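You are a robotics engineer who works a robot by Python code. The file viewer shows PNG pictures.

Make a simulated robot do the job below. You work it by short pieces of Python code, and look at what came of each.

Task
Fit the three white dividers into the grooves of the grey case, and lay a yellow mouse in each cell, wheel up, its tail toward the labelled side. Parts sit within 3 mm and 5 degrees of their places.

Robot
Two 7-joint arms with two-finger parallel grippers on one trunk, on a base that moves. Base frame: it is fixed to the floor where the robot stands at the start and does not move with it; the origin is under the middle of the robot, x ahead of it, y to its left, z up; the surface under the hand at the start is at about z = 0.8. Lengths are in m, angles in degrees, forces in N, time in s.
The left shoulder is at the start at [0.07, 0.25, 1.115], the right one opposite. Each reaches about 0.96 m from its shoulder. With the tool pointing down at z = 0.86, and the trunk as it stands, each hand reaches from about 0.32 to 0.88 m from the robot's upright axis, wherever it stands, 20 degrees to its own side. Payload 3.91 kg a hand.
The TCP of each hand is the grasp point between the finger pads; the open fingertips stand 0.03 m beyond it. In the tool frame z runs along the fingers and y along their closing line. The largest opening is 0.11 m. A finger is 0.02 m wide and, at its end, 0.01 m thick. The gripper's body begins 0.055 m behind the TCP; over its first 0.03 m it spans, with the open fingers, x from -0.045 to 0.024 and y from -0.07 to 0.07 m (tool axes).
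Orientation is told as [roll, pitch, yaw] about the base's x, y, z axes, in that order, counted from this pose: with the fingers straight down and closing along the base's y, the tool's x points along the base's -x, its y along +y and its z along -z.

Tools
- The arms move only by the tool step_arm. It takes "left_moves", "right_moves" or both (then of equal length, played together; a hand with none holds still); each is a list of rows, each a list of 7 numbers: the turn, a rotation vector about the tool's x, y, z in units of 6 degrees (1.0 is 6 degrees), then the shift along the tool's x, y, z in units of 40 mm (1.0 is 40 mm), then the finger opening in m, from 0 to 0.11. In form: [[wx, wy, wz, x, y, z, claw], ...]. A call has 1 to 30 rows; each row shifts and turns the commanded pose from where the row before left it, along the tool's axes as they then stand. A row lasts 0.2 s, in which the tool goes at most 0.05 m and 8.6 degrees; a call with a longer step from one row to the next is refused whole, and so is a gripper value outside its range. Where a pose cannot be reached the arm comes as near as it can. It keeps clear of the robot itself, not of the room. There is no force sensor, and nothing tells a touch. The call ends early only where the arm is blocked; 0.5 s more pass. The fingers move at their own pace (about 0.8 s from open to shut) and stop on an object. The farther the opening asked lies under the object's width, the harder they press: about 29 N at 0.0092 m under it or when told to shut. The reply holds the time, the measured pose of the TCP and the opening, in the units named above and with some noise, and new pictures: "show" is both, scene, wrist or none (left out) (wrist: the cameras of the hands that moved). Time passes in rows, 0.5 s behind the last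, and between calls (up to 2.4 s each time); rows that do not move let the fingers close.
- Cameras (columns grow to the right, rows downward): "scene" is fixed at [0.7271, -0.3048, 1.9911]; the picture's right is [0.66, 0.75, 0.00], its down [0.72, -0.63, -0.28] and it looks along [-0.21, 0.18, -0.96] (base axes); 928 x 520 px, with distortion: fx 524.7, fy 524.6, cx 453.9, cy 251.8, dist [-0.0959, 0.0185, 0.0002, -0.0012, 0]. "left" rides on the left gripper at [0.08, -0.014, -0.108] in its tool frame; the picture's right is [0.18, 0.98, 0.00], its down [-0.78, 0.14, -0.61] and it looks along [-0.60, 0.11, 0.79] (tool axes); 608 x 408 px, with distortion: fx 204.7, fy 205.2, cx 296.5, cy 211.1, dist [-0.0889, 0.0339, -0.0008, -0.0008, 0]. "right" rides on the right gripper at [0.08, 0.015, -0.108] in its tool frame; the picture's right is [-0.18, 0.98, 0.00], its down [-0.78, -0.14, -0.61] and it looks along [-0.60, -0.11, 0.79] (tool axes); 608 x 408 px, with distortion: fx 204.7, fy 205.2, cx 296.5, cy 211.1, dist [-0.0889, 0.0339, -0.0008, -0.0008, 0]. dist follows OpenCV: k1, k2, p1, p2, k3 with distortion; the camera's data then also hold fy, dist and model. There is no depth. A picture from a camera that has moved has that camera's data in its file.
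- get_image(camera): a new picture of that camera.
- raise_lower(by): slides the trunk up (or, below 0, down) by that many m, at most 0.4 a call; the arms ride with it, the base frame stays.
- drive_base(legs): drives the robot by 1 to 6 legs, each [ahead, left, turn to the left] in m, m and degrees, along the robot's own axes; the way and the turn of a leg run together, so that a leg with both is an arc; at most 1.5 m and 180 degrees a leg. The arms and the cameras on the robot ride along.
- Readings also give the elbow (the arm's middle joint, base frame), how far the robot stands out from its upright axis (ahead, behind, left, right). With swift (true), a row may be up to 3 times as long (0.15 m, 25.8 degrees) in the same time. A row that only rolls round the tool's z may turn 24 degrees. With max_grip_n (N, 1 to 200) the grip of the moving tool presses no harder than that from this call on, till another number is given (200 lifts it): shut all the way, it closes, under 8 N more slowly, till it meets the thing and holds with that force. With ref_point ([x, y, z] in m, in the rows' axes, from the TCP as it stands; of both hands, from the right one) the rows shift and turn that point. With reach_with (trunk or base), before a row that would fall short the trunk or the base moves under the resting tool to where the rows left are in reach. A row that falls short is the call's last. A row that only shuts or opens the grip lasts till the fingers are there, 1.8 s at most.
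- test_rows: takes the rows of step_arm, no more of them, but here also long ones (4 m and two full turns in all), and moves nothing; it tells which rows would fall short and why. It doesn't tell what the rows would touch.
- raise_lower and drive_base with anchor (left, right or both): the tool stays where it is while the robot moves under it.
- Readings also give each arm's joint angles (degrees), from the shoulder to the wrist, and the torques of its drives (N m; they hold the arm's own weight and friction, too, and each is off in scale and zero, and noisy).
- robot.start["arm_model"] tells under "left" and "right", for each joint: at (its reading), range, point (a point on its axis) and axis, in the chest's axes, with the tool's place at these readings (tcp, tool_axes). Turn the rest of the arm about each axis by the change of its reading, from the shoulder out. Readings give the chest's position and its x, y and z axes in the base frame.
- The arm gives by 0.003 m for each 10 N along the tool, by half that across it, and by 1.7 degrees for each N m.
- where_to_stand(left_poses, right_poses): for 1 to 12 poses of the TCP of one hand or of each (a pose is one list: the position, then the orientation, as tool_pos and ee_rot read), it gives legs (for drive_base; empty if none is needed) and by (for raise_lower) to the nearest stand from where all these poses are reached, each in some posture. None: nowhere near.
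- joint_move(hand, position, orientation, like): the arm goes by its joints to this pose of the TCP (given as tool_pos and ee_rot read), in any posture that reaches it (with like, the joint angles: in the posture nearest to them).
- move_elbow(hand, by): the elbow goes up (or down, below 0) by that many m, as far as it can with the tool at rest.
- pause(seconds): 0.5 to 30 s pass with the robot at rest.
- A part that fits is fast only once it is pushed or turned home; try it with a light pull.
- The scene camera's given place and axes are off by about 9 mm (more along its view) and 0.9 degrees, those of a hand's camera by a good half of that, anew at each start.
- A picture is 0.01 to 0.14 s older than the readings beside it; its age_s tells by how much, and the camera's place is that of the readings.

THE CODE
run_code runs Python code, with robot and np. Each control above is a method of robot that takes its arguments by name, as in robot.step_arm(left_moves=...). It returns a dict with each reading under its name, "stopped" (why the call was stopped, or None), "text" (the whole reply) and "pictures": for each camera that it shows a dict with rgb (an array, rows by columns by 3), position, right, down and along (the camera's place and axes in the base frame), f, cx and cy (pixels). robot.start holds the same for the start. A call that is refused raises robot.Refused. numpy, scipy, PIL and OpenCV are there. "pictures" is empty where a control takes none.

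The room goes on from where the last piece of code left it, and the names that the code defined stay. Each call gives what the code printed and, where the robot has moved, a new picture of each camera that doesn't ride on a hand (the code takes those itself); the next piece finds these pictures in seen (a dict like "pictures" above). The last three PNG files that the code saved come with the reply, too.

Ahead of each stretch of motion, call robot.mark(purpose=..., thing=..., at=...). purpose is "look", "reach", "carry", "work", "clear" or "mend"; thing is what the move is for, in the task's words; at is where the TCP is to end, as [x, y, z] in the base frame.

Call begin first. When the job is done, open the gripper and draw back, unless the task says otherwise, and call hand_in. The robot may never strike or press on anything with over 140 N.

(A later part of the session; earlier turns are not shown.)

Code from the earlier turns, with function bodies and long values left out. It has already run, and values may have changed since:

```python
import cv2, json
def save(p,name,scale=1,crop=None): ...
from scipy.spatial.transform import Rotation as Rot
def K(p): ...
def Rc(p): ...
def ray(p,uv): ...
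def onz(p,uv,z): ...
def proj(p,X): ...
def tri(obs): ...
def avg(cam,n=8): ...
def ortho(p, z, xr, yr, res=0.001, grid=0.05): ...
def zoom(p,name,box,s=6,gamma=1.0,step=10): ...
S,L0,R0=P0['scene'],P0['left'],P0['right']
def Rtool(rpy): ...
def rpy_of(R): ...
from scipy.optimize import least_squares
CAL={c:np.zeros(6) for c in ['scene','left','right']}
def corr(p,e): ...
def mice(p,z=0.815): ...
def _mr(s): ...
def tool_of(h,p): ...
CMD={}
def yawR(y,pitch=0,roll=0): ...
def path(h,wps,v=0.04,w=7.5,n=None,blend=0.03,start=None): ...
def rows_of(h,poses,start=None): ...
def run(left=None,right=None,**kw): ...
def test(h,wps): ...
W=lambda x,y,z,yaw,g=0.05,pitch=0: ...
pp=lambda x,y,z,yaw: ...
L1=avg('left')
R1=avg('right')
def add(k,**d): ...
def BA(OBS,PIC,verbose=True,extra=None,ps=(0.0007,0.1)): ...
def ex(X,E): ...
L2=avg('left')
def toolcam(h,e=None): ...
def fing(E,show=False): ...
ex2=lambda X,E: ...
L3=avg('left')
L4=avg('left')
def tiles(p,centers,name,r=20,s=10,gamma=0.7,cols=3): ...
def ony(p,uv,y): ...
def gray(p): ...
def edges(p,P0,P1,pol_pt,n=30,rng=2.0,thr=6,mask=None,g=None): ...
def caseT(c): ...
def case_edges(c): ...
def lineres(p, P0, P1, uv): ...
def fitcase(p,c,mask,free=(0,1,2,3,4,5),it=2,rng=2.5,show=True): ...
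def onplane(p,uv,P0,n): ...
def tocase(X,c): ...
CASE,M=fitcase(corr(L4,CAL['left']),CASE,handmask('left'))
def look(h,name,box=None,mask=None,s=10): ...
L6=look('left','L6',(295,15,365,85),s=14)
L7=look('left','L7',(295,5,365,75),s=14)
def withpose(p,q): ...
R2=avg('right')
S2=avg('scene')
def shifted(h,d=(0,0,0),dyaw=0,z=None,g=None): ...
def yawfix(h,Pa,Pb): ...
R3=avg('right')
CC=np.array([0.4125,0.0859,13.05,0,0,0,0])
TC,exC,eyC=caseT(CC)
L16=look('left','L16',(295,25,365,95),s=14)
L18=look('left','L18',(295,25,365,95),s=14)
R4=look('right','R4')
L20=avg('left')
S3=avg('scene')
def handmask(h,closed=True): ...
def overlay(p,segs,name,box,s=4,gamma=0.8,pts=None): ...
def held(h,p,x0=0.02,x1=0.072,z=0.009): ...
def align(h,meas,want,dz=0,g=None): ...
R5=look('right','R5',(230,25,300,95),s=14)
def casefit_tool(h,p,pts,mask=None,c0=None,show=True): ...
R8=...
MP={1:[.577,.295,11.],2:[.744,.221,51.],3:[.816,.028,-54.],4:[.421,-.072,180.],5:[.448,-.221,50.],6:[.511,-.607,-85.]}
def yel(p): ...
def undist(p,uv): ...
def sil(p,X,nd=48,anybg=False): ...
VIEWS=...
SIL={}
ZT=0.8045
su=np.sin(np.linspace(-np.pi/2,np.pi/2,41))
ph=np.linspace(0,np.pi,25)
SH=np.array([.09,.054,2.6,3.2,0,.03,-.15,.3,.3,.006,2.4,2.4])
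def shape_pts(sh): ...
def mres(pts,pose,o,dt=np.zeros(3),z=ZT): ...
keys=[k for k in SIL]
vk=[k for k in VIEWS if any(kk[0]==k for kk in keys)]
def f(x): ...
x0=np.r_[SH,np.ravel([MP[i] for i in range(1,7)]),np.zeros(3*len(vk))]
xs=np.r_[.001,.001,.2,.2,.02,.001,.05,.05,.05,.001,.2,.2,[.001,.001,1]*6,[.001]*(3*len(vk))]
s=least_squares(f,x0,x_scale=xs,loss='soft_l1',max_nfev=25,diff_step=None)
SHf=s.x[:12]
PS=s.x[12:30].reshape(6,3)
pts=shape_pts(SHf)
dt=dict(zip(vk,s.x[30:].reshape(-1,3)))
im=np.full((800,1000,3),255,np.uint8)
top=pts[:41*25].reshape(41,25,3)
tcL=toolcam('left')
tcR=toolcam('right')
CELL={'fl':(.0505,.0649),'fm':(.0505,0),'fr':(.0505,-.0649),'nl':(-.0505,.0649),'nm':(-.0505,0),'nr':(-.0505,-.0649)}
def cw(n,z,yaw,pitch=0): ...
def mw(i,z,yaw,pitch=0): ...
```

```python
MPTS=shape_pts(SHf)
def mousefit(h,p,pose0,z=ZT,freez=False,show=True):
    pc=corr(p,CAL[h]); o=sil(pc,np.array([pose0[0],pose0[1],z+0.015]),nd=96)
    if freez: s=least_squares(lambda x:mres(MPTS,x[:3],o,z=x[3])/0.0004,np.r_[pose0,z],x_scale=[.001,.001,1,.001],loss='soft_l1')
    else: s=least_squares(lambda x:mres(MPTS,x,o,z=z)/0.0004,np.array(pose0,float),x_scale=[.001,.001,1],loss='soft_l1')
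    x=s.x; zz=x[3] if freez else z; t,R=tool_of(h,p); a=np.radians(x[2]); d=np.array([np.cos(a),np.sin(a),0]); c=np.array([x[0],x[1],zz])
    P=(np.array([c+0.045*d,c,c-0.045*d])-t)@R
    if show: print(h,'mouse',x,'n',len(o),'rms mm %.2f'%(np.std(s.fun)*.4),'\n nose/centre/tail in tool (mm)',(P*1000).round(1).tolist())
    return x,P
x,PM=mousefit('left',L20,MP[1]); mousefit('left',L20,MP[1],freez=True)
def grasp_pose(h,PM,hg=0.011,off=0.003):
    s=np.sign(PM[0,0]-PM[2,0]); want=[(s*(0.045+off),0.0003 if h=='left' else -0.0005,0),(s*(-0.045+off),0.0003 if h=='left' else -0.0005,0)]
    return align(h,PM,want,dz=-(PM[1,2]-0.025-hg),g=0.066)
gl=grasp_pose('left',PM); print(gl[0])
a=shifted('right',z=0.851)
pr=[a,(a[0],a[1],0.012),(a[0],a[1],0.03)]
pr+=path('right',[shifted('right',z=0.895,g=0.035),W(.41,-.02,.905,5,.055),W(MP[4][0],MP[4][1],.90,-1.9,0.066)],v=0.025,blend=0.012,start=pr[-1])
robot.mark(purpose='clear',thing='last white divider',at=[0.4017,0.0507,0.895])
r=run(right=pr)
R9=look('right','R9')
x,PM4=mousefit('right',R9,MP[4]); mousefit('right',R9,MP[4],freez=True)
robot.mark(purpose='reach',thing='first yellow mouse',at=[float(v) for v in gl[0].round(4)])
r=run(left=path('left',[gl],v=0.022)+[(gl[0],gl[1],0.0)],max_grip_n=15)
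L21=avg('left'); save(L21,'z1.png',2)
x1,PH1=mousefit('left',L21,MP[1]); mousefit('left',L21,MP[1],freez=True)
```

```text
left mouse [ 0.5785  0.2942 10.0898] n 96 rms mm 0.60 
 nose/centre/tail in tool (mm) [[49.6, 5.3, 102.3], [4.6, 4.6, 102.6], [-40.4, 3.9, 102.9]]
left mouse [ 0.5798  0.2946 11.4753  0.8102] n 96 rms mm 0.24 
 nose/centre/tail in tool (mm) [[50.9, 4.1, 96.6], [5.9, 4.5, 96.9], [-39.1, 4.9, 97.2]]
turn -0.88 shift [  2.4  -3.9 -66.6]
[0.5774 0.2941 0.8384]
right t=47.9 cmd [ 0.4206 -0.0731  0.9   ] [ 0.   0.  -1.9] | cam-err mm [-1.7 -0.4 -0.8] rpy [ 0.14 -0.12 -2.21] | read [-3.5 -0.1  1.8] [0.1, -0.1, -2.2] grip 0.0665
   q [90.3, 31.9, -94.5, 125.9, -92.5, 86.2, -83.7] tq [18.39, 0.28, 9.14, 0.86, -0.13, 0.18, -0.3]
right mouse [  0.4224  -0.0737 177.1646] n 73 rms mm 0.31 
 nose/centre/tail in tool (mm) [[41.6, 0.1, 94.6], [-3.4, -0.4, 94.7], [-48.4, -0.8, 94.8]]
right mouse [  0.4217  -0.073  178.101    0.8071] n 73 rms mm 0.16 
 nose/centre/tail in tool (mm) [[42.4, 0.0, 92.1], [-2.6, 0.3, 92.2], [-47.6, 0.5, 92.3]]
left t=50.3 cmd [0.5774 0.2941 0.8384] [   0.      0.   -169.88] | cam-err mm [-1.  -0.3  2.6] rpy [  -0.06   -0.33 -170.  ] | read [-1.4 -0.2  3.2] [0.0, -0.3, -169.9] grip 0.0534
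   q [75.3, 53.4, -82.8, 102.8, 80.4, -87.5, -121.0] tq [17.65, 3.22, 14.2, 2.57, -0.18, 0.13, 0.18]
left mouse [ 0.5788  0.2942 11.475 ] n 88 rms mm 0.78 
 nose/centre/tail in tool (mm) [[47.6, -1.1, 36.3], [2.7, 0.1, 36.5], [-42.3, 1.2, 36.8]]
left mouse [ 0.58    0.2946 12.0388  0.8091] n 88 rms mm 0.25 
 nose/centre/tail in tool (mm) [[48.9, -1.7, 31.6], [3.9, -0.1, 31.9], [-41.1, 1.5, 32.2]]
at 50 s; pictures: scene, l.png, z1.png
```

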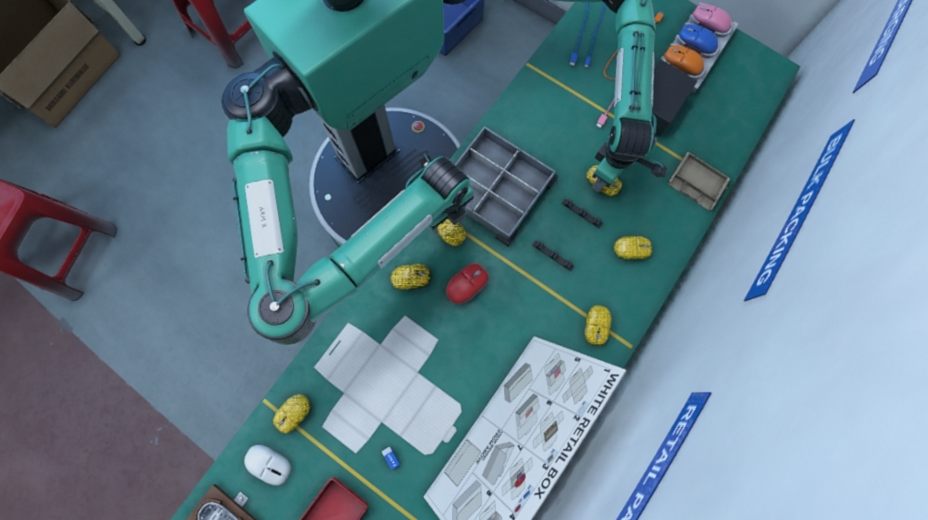

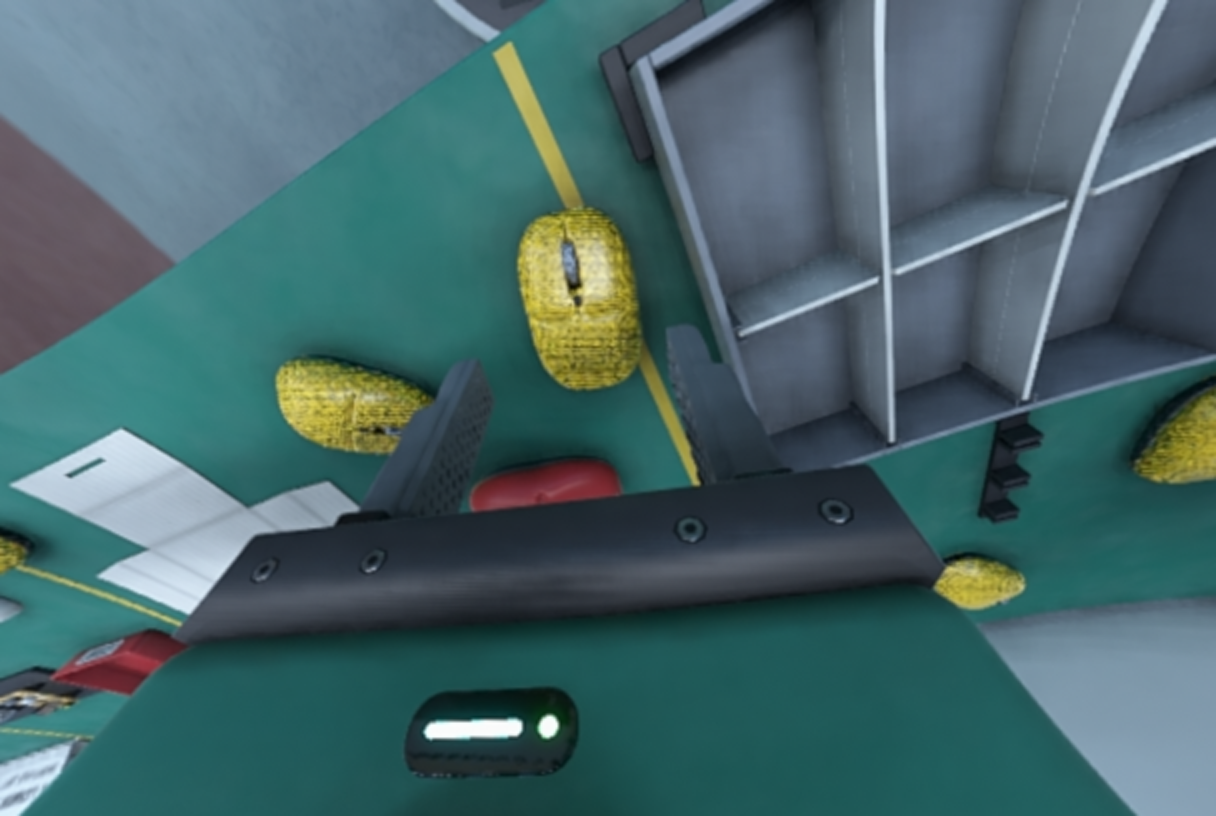

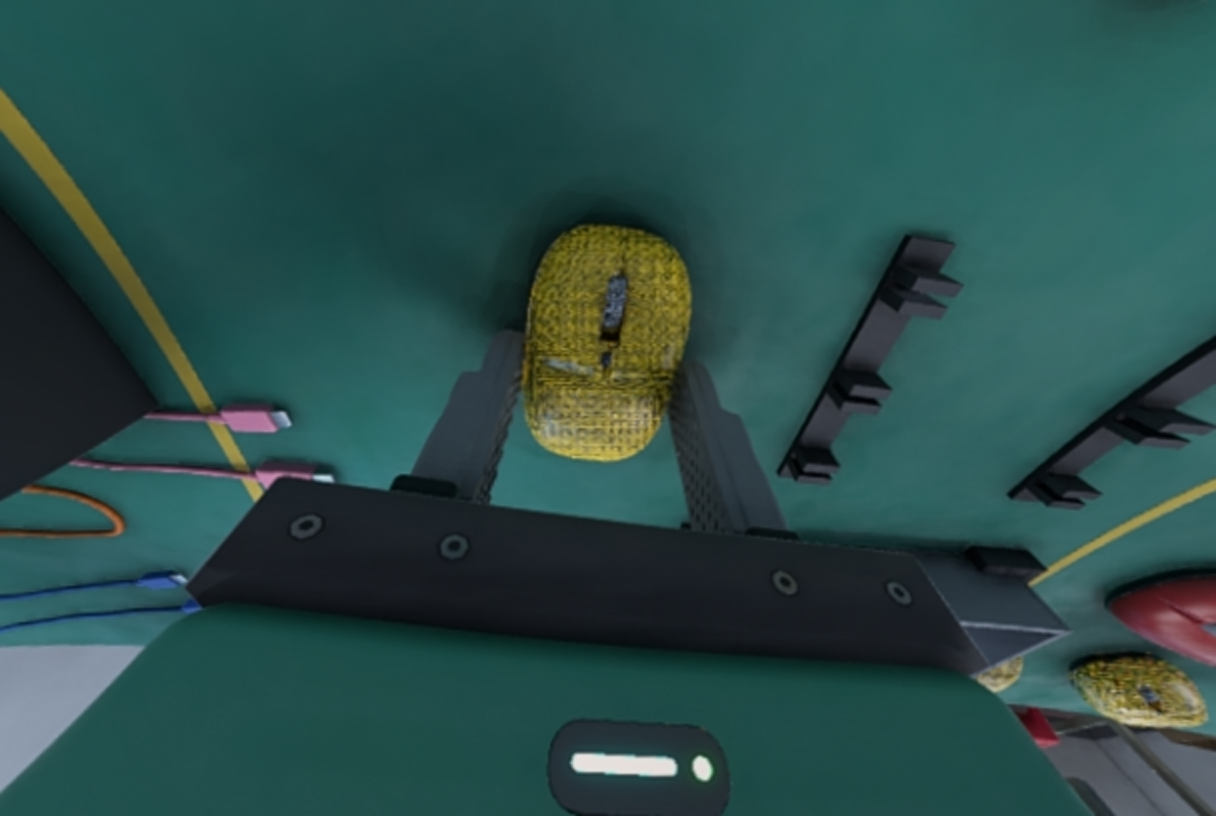

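```python
VIEWS['L21']=('left',L21); VIEWS['R9']=('right',R9)
SIL['L21',1]=sil(corr(L21,CAL['left']),np.array([.5788,.2942,.82]),nd=96); SIL['R9',4]=sil(corr(R9,CAL['right']),np.array([.4217,-.073,.82]),nd=96)
SIL['L20',1]=sil(corr(L20,CAL['left']),np.array([.5788,.2942,.82]),nd=96)
keys=[k for k in SIL if VIEWS[k[0]][0]!='scene' and SIL[k][0,6]<0.36]; vk=[k for k in VIEWS if any(kk[0]==k for kk in keys)]
print(keys)
PS0=np.array([MP[i] for i in range(1,7)])
def f(x):
    sh=x[:12]; ps=x[12:30].reshape(6,3); dt=dict(zip(vk,x[30:].reshape(-1,3))); pts=shape_pts(sh); r=[]
    for k,i in keys:
        o=SIL[k,i]; r.append(mres(pts,ps[i-1],o,dt[k])/(0.0001+0.4*o[:,6]/VIEWS[k][1]['f']))
    r.append(x[30:]/0.0004); r.append((sh-SH)/np.array([.01,.01,1,1,.1,.01,.3,.3,.3,.005,1,1])); r.append(((ps-PS0)/[.003,.003,3]).ravel())
    return np.concatenate(r)
x0=np.r_[SHf,PS0.ravel(),np.zeros(3*len(vk))]
xs=np.r_[.001,.001,.2,.2,.02,.001,.05,.05,.05,.001,.2,.2,[.001,.001,1]*6,[.001]*(3*len(vk))]
s=least_squares(f,x0,x_scale=xs,loss='soft_l1',max_nfev=30)
SH2=s.x[:12]; print(SH2,np.std(s.fun)); print(s.x[12:30].reshape(6,3)); print({k:(v*1000).round(1).tolist() for k,v in zip(vk,s.x[30:].reshape(-1,3))})
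MPTS=shape_pts(SH2)
x1,PH1=mousefit('left',L21,MP[1]); x1,PH1=mousefit('left',L21,MP[1],freez=True)
x,PM4=mousefit('right',R9,MP[4]); x,PM4=mousefit('right',R9,MP[4],freez=True)
def toolortho(h,p,z,xr=(-.06,.06),yr=(-.045,.045),res=0.00015):
    im=ortho(withpose(p,toolcam(h)),z,xr,yr,res,grid=0.01); c=int(round(yr[1]/res)); im[::6,c]=(255,0,0); return im
save(np.hstack([toolortho('left',L21,0.0365-0.022),toolortho('left',L21,0.0365-0.012)]),'z1.png')
```

```text
[('L1', 1), ('L2', 2), ('L3', 2), ('L16', 4), ('L18', 4), ('L20', 1), ('R1', 5), ('R2', 5), ('R3', 5), ('R4', 4), ('R4', 5), ('R5', 4), ('R5', 5), ('R8', 4), ('L21', 1), ('R9', 4)]
code45:12: RuntimeWarning: divide by zero encountered in power
  cy=np.sign(np.cos(ph))*np.abs(np.cos(ph))**(2/e); cz=np.abs(np.sin(ph))**(2/e)
[ 0.092   0.0555  2.2085  3.7127 -0.0425  0.0275 -0.3054  0.6116  0.5511  0.0042  2.9204  2.5925] 1.1465616299692667
[[  0.5791   0.2943  11.8234]
 [  0.7469   0.2231  51.6427]
 [  0.8182   0.029  -52.9631]
 [  0.421   -0.0743 177.7503]
 [  0.45    -0.2192  58.2392]
 [  0.5118  -0.6126 -83.4883]]
{'L1': [-0.2, -0.0, 0.4], 'L2': [-0.3, 0.1, 1.7], 'L3': [0.4, -0.0, 1.5], 'L16': [-1.7, -4.4, 0.7], 'L18': [0.0, -0.3, 2.2], 'L20': [-0.0, -0.1, 3.7], 'R1': [-1.6, 2.7, 0.2], 'R2': [-2.4, 2.3, -0.1], 'R3': [-4.5, 0.1, 0.3], 'R4': [2.2, -0.1, -0.1], 'R5': [1.7, -0.8, 1.5], 'R8': [2.1, -0.4, 1.2], 'L21': [0.3, 0.1, 3.4], 'R9': [1.5, 0.9, 0.5]}
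left mouse [ 0.5784  0.2941 11.5954] n 88 rms mm 0.55 
 nose/centre/tail in tool (mm) [[47.2, -1.1, 36.3], [2.2, 0.1, 36.5], [-42.7, 1.4, 36.8]]
left mouse [ 0.5794  0.2944 12.0693  0.808 ] n 88 rms mm 0.17 
 nose/centre/tail in tool (mm) [[48.2, -1.6, 32.8], [3.3, -0.0, 33.0], [-41.7, 1.6, 33.3]]
right mouse [  0.4227  -0.0734 177.6896] n 73 rms mm 0.14 
 nose/centre/tail in tool (mm) [[41.3, -0.0, 94.7], [-3.7, -0.1, 94.7], [-48.7, -0.2, 94.8]]
right mouse [  0.4225  -0.0733 177.8713   0.8052] n 73 rms mm 0.13 
 nose/centre/tail in tool (mm) [[41.6, -0.0, 94.0], [-3.4, 0.0, 94.1], [-48.4, 0.1, 94.2]]
at 50 s; pictures: z1.png
```

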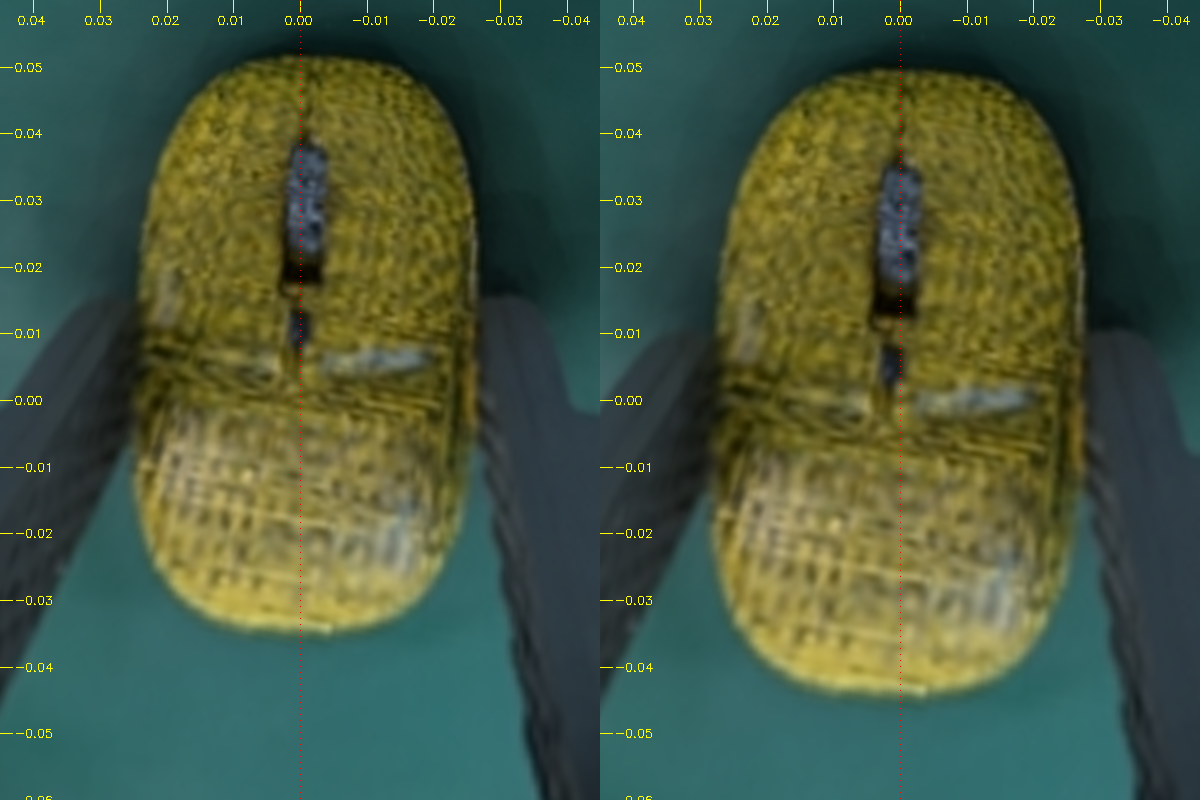

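```python
def cell_pose(h,PH,cell,z,pitch=0):
    """commanded pose that puts the held mouse (nose/centre/tail in tool frame) over a cell, nose away from the label"""
    p,Rr,g=CMD[h]; d=Rr@(PH[0]-PH[2]); dy=CC[2]-np.degrees(np.arctan2(d[1],d[0])); Rn=Rot.from_euler('z',dy,degrees=True).as_matrix()@Rr
    q=TC(*CELL[cell])-Rn@PH[1]; q[2]=z; return (q,Rn,0.0)
def cellpts(cell): x,y=CELL[cell]; return [(x+.045,y),(x,y),(x-.045,y)]
def mousemask(h):
    m=np.zeros((408,608),np.uint8)
    if h=='left':
        cv2.fillPoly(m,[np.array([(85,295),(135,233),(470,272),(608,408),(0,408)])],1)
        cv2.fillPoly(m,[np.array([(190,245),(240,160),(255,150),(270,100),(345,105),(355,175),(375,200),(405,272)])],1)
    else:
        cv2.fillPoly(m,[np.array([(80,320),(125,262),(440,225),(480,280),(608,408),(0,408)])],1)
        cv2.fillPoly(m,[np.array([(175,265),(212,195),(235,170),(240,105),(320,100),(335,155),(350,160),(395,240)])],1)
    return m
a=cell_pose('left',PH1,'fl',0.885); p,Rr,g=CMD['left']
pl=path('left',[(np.r_[p[:2],0.875],Rr,0),(np.r_[p[:2]+(a[0]-p)[:2]*.15,0.90],Rr,0),(np.r_[a[0][:2],0.90],a[1],0),a],v=0.03,blend=0.015)
gr=grasp_pose('right',PM4,hg=0.010); gr=(gr[0],gr[1],0.065); print(gr[0])
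pr=path('right',[gr],v=0.02); pr+=[(gr[0],gr[1],0.0)]*6
print(len(pl),len(pr))
robot.mark(purpose='carry',thing='first yellow mouse, to the far left cell',at=[round(a[0][0],4),round(a[0][1],4),0.873])
r=run(left=pl,right=pr,max_grip_n=15)
L22=look('left','L22'); R10=avg('right'); save(R10,'z1.png',2)
c,PC=casefit_tool('left',L22,cellpts('fl'),mask=mousemask('left'))
x4,PH4=mousefit('right',R10,MP[4],freez=True)
```

```text
turn 0.08 shift [  6.5   0.3 -59.1]
[ 0.427  -0.0727  0.8409]
10 11
left t=53.5 cmd [0.4438 0.1599 0.885 ] [   0.      0.   -169.02] | cam-err mm [-0.9 -0.1  2.1] rpy [  -0.12   -0.01 -169.02] | read [-0.6 -1.3  3.7] [-0.1, 0.0, -169.0] grip 0.0533
   q [78.5, 45.2, -83.1, 126.6, 82.4, -93.8, -88.3] tq [16.39, 1.62, 12.94, 2.57, -0.25, -0.06, 0.26]
right t=53.5 cmd [ 0.427  -0.0727  0.8409] [ 0.    0.   -1.82] | cam-err mm [-1.1 -0.9 -0.5] rpy [ 0.15  0.08 -1.97] | read [-1.9 -0.3  1.7] [0.1, 0.3, -2.0] grip 0.053
   q [86.0, 31.2, -99.6, 123.2, -99.3, 82.0, -85.1] tq [17.9, -0.18, 9.3, 2.05, -0.21, 0.11, -0.19]
score 96 [26, 21, 3, 4, 0, 0, 22, 22] case [ 0.4114  0.0861 13.0867  0.8476] pts in tool
 [[ 0.048  -0.002   0.0395]
 [ 0.0031 -0.0004  0.0395]
 [-0.0419  0.0013  0.0395]]
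right mouse [  0.4222  -0.0738 178.9393   0.8052] n 67 rms mm 0.16 
 nose/centre/tail in tool (mm) [[48.7, -1.1, 35.2], [3.7, -0.3, 35.1], [-41.3, 0.4, 35.1]]
at 54 s; pictures: scene, l.png, z1.png
```

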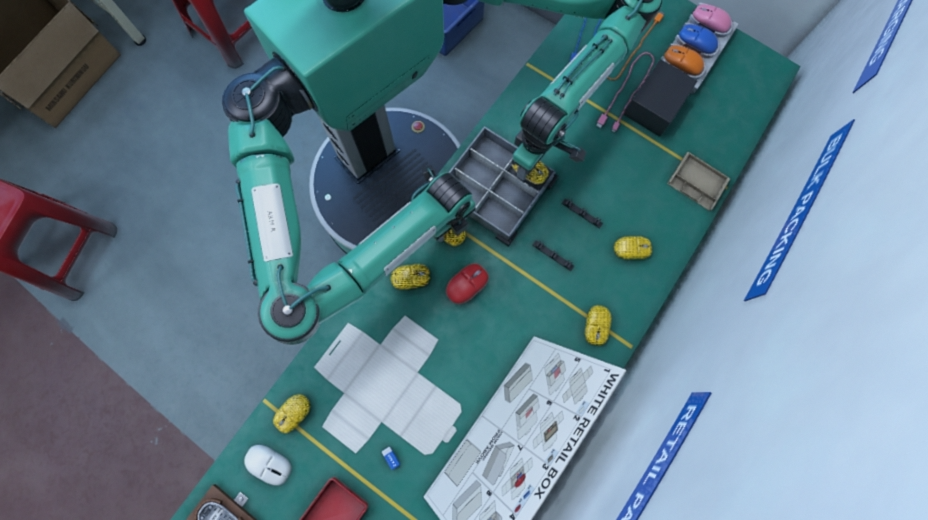

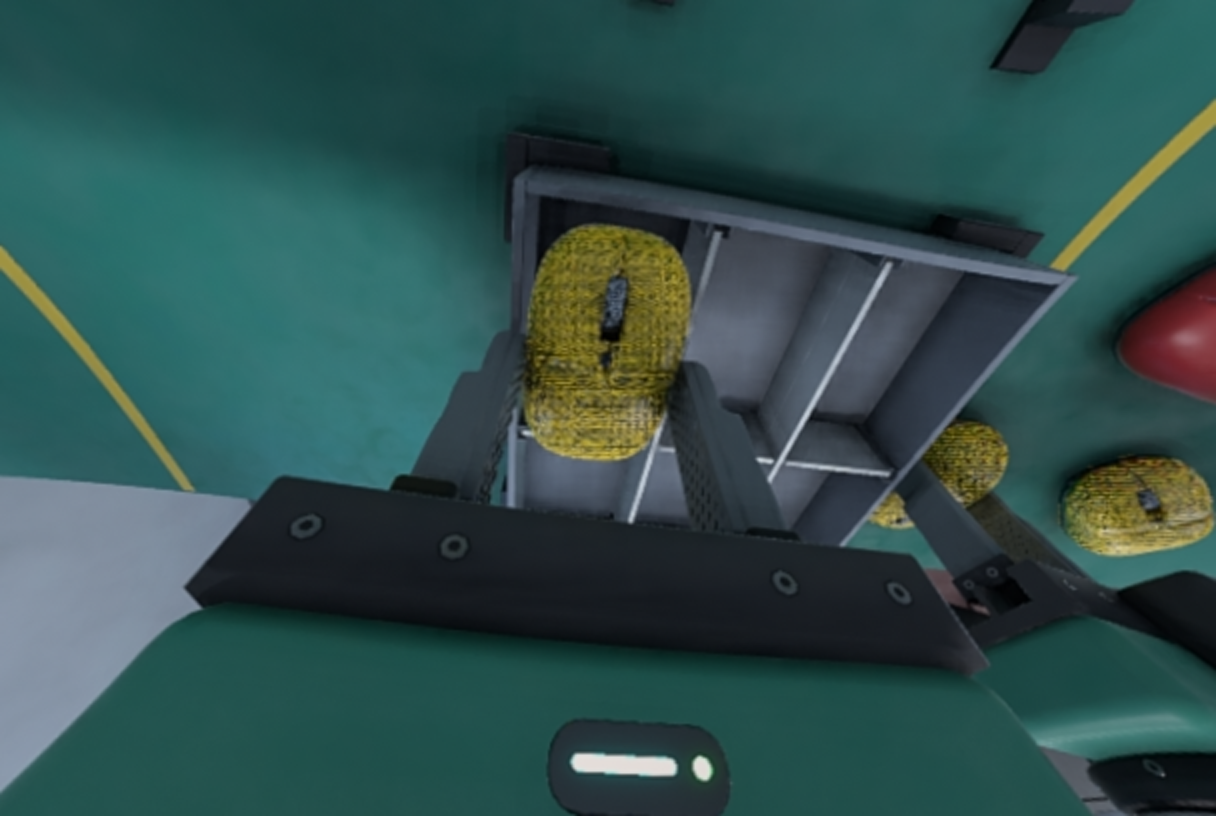

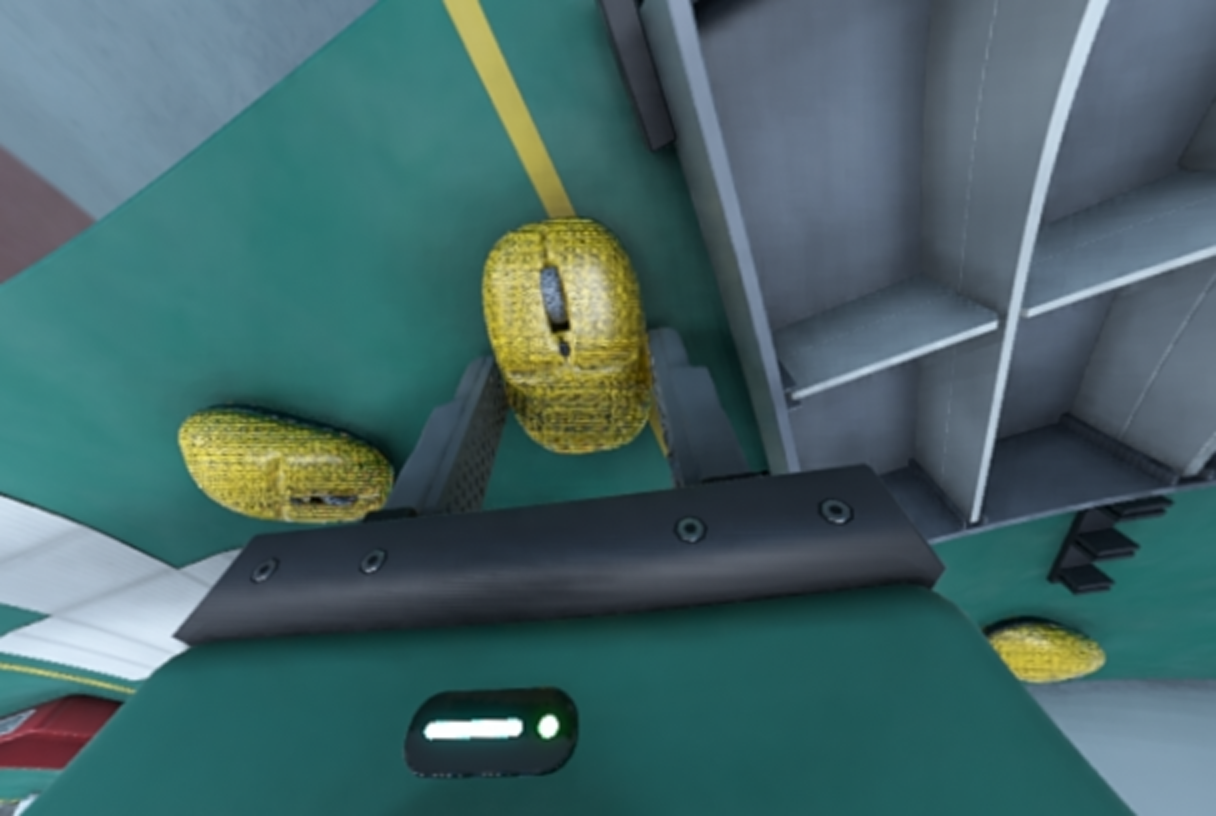

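```python
a=align('left',PC,PH1,dz=-(PC[1,2]-0.0262))
r=run(left=path('left',[a],v=0.007))
L23=look('left','L23')
c,PC=casefit_tool('left',L23,cellpts('fl'),mask=mousemask('left'))
```

```text
turn 0.04 shift [ -0.3   0.3 -13.3]
left t=54.6 cmd [0.4436 0.1602 0.8717] [   0.      0.   -168.98] | cam-err mm [-0.3  0.   3.7] rpy [  -0.11   -0.07 -169.01] | read [-1.6  0.3  2.9] [-0.1, 0.0, -169.0] grip 0.0533
   q [77.2, 45.3, -84.0, 126.5, 80.6, -92.9, -88.5] tq [16.19, 1.77, 12.49, 2.5, -0.26, -0.06, 0.18]
score 93 [23, 25, 4, 4, 0, 0, 20, 20] case [ 0.4126  0.0861 13.1362  0.8493] pts in tool
 [[ 0.0488 -0.0015  0.0261]
 [ 0.0038  0.0002  0.0261]
 [-0.0412  0.0019  0.0262]]
at 55 s; pictures: scene, l.png
```

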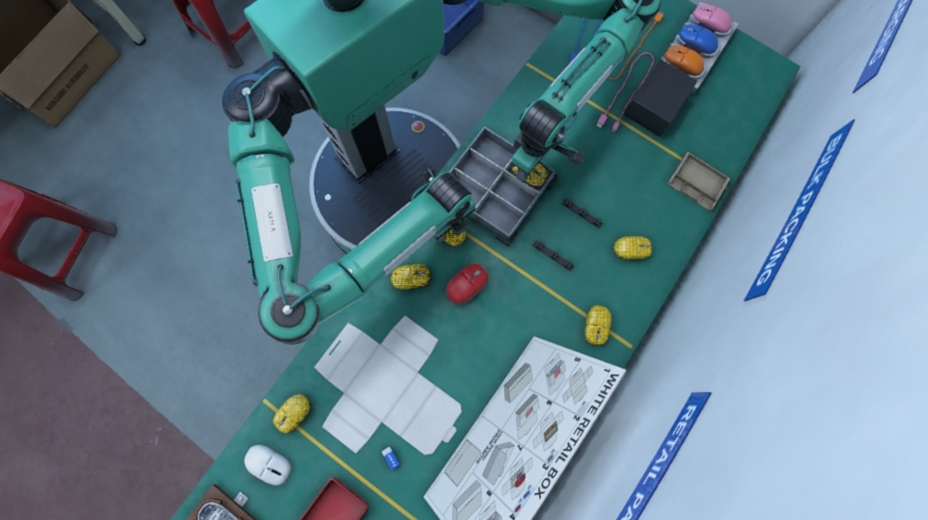

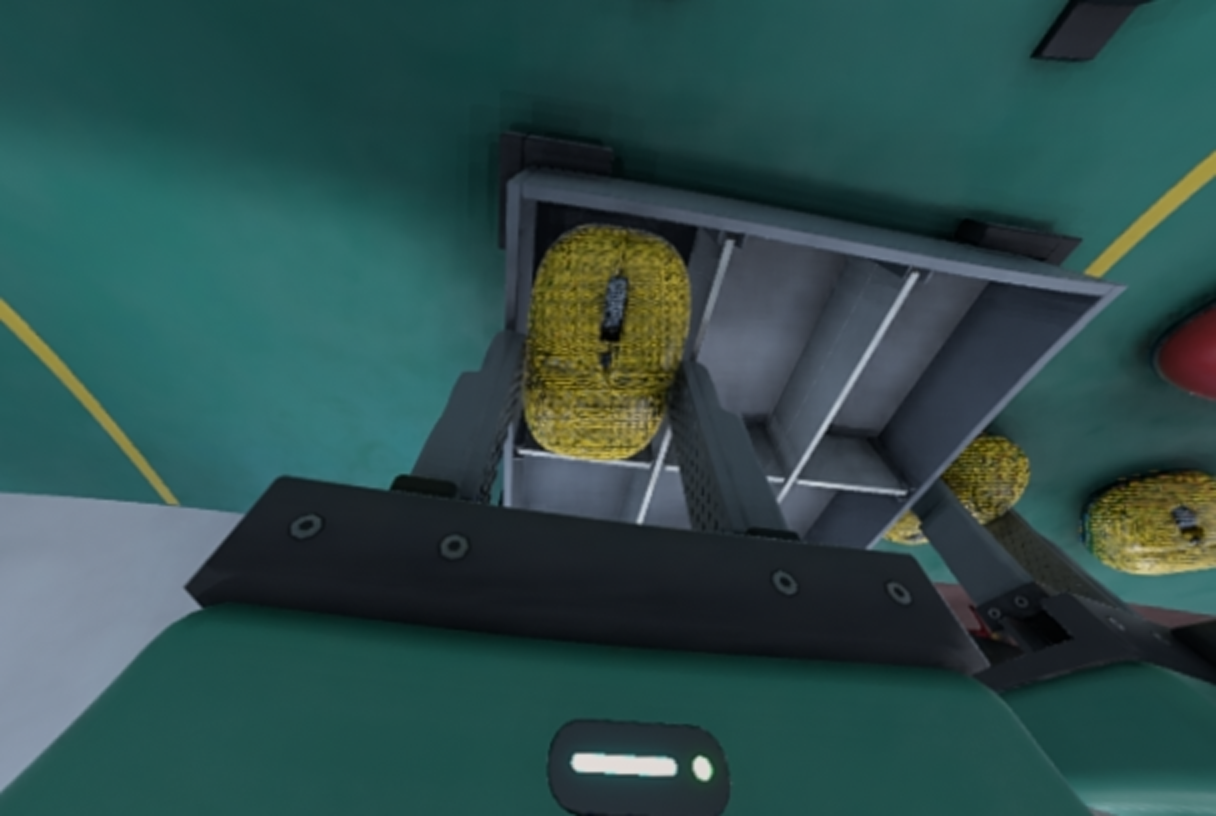

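```python
robot.mark(purpose='clear',thing='first yellow mouse',at=[0.4436,0.1602,0.90])
p,Rr,g=CMD['left']
r=run(left=[(p,Rr,0.068)])
L24=look('left','L24')
def incell(h,p,cell,mask=None):
    c,PC=casefit_tool(h,p,cellpts(cell),mask=mousemask(h) if mask is None else mask,show=False); T,ex_,ey=caseT(c); pc=corr(p,CAL[h])
    X0=T(*CELL[cell],-0.0395); o=sil(pc,X0+[0,0,.015],nd=96,anybg=True)
    s=least_squares(lambda x:mres(MPTS,x,o,z=X0[2])/0.0003,np.r_[X0[:2],c[2]],x_scale=[.001,.001,1],loss='cauchy')
    d=tocase(np.r_[s.x[:2],0],c)[:2]-CELL[cell]
    print(cell,'offset mm',(d*1000).round(1),'yaw %.1f'%(s.x[2]-c[2]),'inliers',(np.abs(s.fun)<1.5).sum(),'of',len(o)); return d,c
incell('left',L24,'fl')
```

```text
left t=55.3 cmd [0.4436 0.1602 0.8717] [   0.      0.   -168.98] | cam-err mm [-0.6 -0.   2.7] rpy [  -0.15   -0.08 -168.95] | read [-2.  -0.2  3.2] [-0.1, 0.0, -169.0] grip 0.0684
   q [77.2, 45.4, -84.0, 126.4, 80.7, -92.9, -88.7] tq [16.35, 1.73, 13.01, 2.61, -0.24, -0.1, 0.23]
fl offset mm [-3.   0.4] yaw -1.2 inliers 69 of 96
at 55 s; pictures: scene, l.png
```

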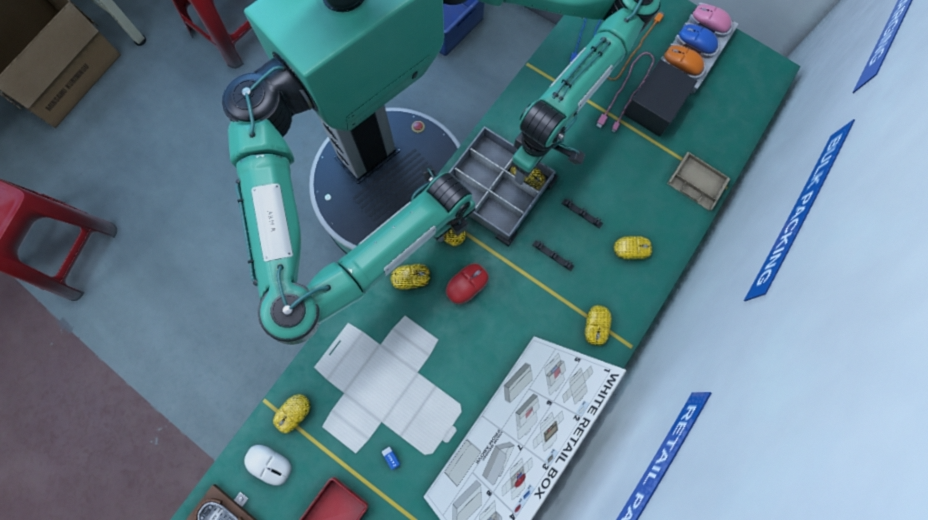

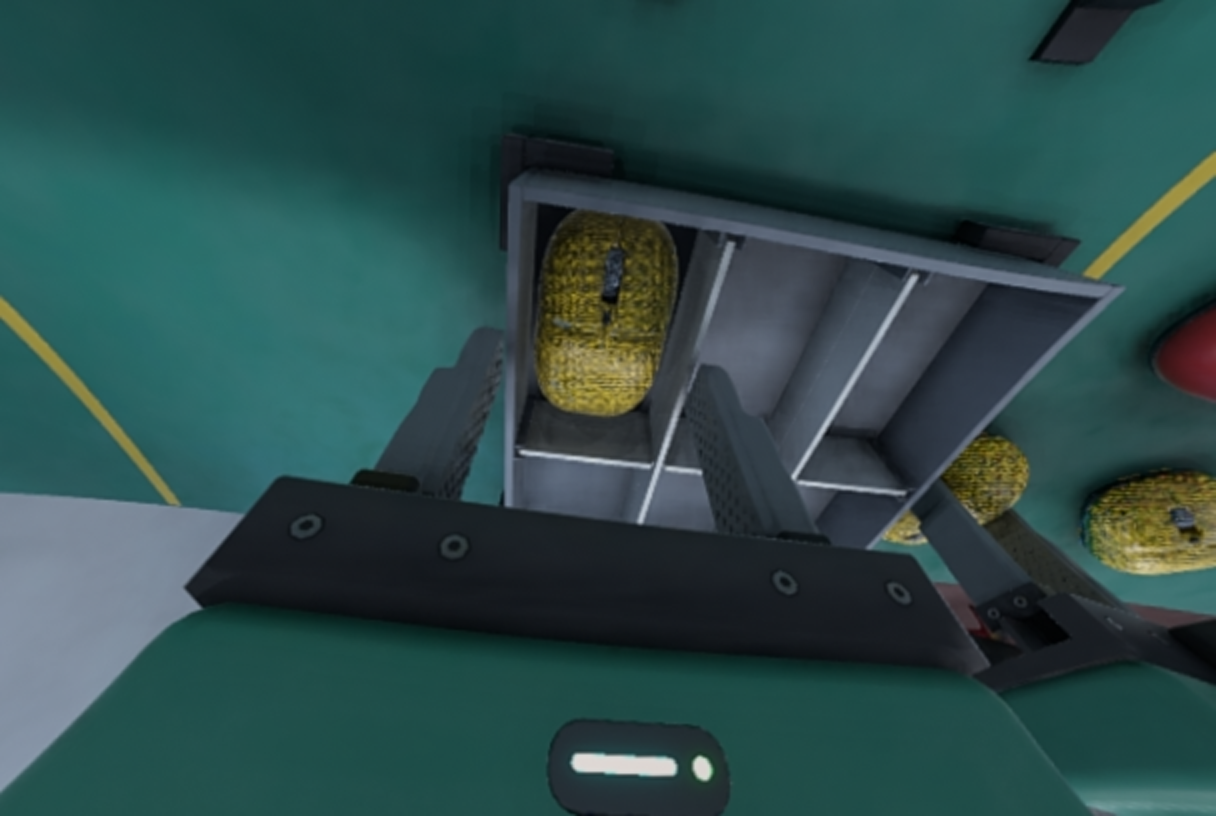

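```python
A_=toolortho('left',L23,0.033-0.023,xr=(-.06,.06),yr=(-.04,.04)); B_=toolortho('left',L24,0.0656-0.023,xr=(-.06,.06),yr=(-.04,.04))
save(np.hstack([(255*(A_/255.)**.7).astype(np.uint8),(255*(B_/255.)**.6).astype(np.uint8)]),'z1.png')
pc=corr(L24,CAL['left']); c,PC=casefit_tool('left',L24,cellpts('fl'),mask=mousemask('left')); T,ex_,ey=caseT(c)
X0=T(*CELL['fl'],-0.0395); o=sil(pc,X0+[0,0,.015],nd=96,anybg=True); o=o[o[:,5]>112]
s=least_squares(lambda x:mres(MPTS,x[:3],o,z=x[3])/0.0003,np.r_[X0[:2],c[2],X0[2]],x_scale=[.001,.001,1,.001],loss='cauchy')
print(tocase(np.r_[s.x[:2],s.x[3]],c)-np.r_[CELL['fl'],0],s.x[2]-c[2],np.std(s.fun))
```

```text
score 93 [22, 26, 3, 5, 0, 0, 20, 19] case [ 0.4118  0.0855 13.2078  0.8478] pts in tool
 [[ 0.0482 -0.001   0.0265]
 [ 0.0032  0.0007  0.0265]
 [-0.0417  0.0024  0.0266]]
[-0.0025  0.0003 -0.0384] -0.8798582964711343 1.1276872590795664
at 55 s; pictures: z1.png
```

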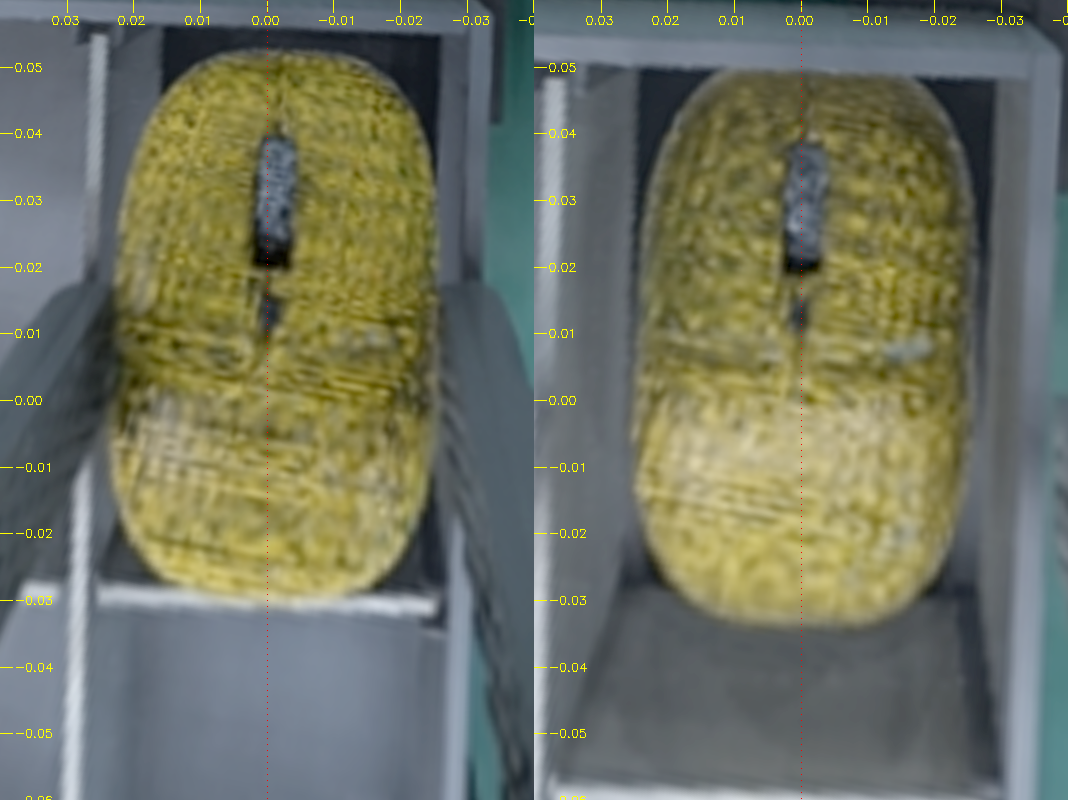

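```python
MP[2]=[.7465,.223,51.3]; MP[5]=[.450,-.218,58.3]
def bias(PH,b=0.0005):
    d=(PH[0]-PH[2]); d/=np.linalg.norm(d); return PH-b*d
PH4b=bias(PH4)
a=cell_pose('right',PH4b,'nl',0.887); p,Rr,g=CMD['right']; print(rpy_of(a[1]))
pr=path('right',[(np.r_[p[:2],0.885],Rr,0),W(p[0]-.004,p[1]+.008,.905,-14,0),W(.385,.03,.905,-85,0),(np.r_[a[0][:2],0.90],a[1],0),a],v=0.03,w=8.0,blend=0.012)
p,Rr,g=CMD['left']
pl=path('left',[(np.r_[p[:2],0.895],Rr,0.068),W(MP[2][0],MP[2][1],.90,MP[2][2]-180,0.07)],v=0.035,blend=0.02)
print(len(pl),len(pr),np.abs(np.array(rows_of('right',pr))[:,:3]).max()*6)
print(robot.test_rows(left_moves=rows_of('left',pl+[pl[-1]]*(len(pr)-len(pl))),right_moves=rows_of('right',pr))['text'])
```

```text
[   0.        0.     -167.8644]
12 25 7.7467356487262435
every row is in reach
at 55 s; pictures: scene
```

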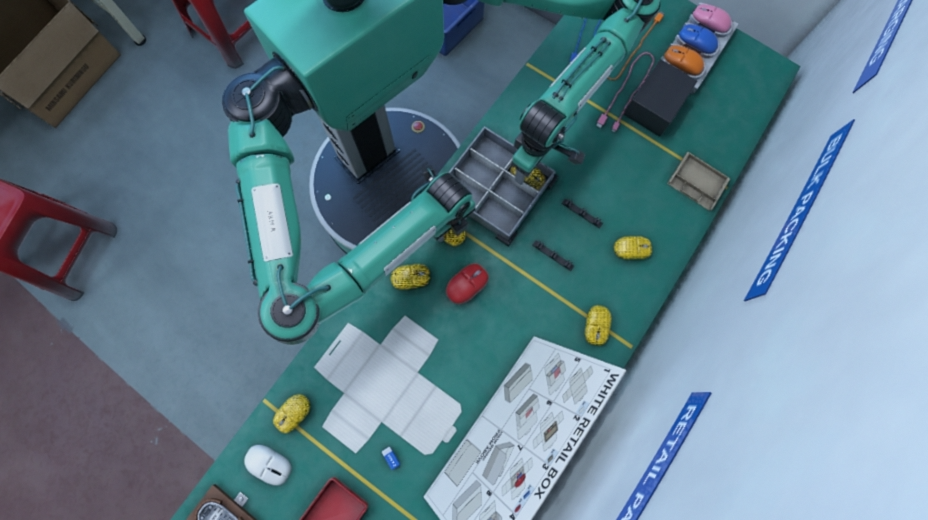

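```python
robot.mark(purpose='carry',thing='second yellow mouse, to the near left cell',at=[round(a[0][0],4),round(a[0][1],4),0.873])
r=run(left=pl,right=pr)
R11=look('right','R11'); L25=avg('left'); save(L25,'z1.png',2)
c,PC=casefit_tool('right',R11,cellpts('nl'),mask=mousemask('right'))
x,PM2=mousefit('left',L25,MP[2],freez=True); mousefit('left',L25,MP[2])
save(np.hstack([toolortho('right',p_,0.035-0.02,xr=(-.06,.06),yr=(-.04,.04)) for p_ in (R10,R11)]),'z2.png')
```

```text
left t=61.4 cmd [0.7465 0.223  0.9   ] [   0.     0.  -128.7] | cam-err mm [-1.7 -0.5  2.9] rpy [  -0.02   -0.22 -128.81] | read [-0.1 -0.3  3.7] [0.0, 0.0, -128.7] grip 0.0692
   q [84.2, 28.2, -81.2, 64.7, 82.7, -93.1, -92.9] tq [24.01, -0.16, 12.97, 2.64, -0.18, -0.09, 0.21]
right t=61.4 cmd [0.3456 0.1367 0.887 ] [   0.      0.   -167.86] | cam-err mm [-1.3 -0.8 -0.7] rpy [   0.1    -0.11 -167.92] | read [-2.2 -1.   1.7] [0.2, -0.1, -167.9] grip 0.053
   q [88.6, -2.6, -93.9, 110.8, -92.8, 87.1, 101.4] tq [18.23, 0.16, 9.75, 1.16, -0.26, 0.14, -0.33]
score 68 [0, 0, 12, 10, 14, 12, 16, 16] case [ 0.413   0.086  12.998   0.8467] pts in tool
 [[ 0.0502 -0.0017  0.0395]
 [ 0.0052 -0.0009  0.0396]
 [-0.0398 -0.0002  0.0397]]
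left mouse [ 0.7447  0.2239 50.6071  0.8085] n 93 rms mm 0.12 
 nose/centre/tail in tool (mm) [[46.4, -0.4, 94.2], [1.4, -0.9, 94.4], [-43.5, -1.4, 94.5]]
left mouse [ 0.7441  0.2231 49.7348] n 93 rms mm 0.44 
 nose/centre/tail in tool (mm) [[45.5, 0.3, 98.2], [0.5, -0.9, 98.4], [-44.5, -2.0, 98.6]]
at 61 s; pictures: scene, l.png, z1.png, z2.png
```

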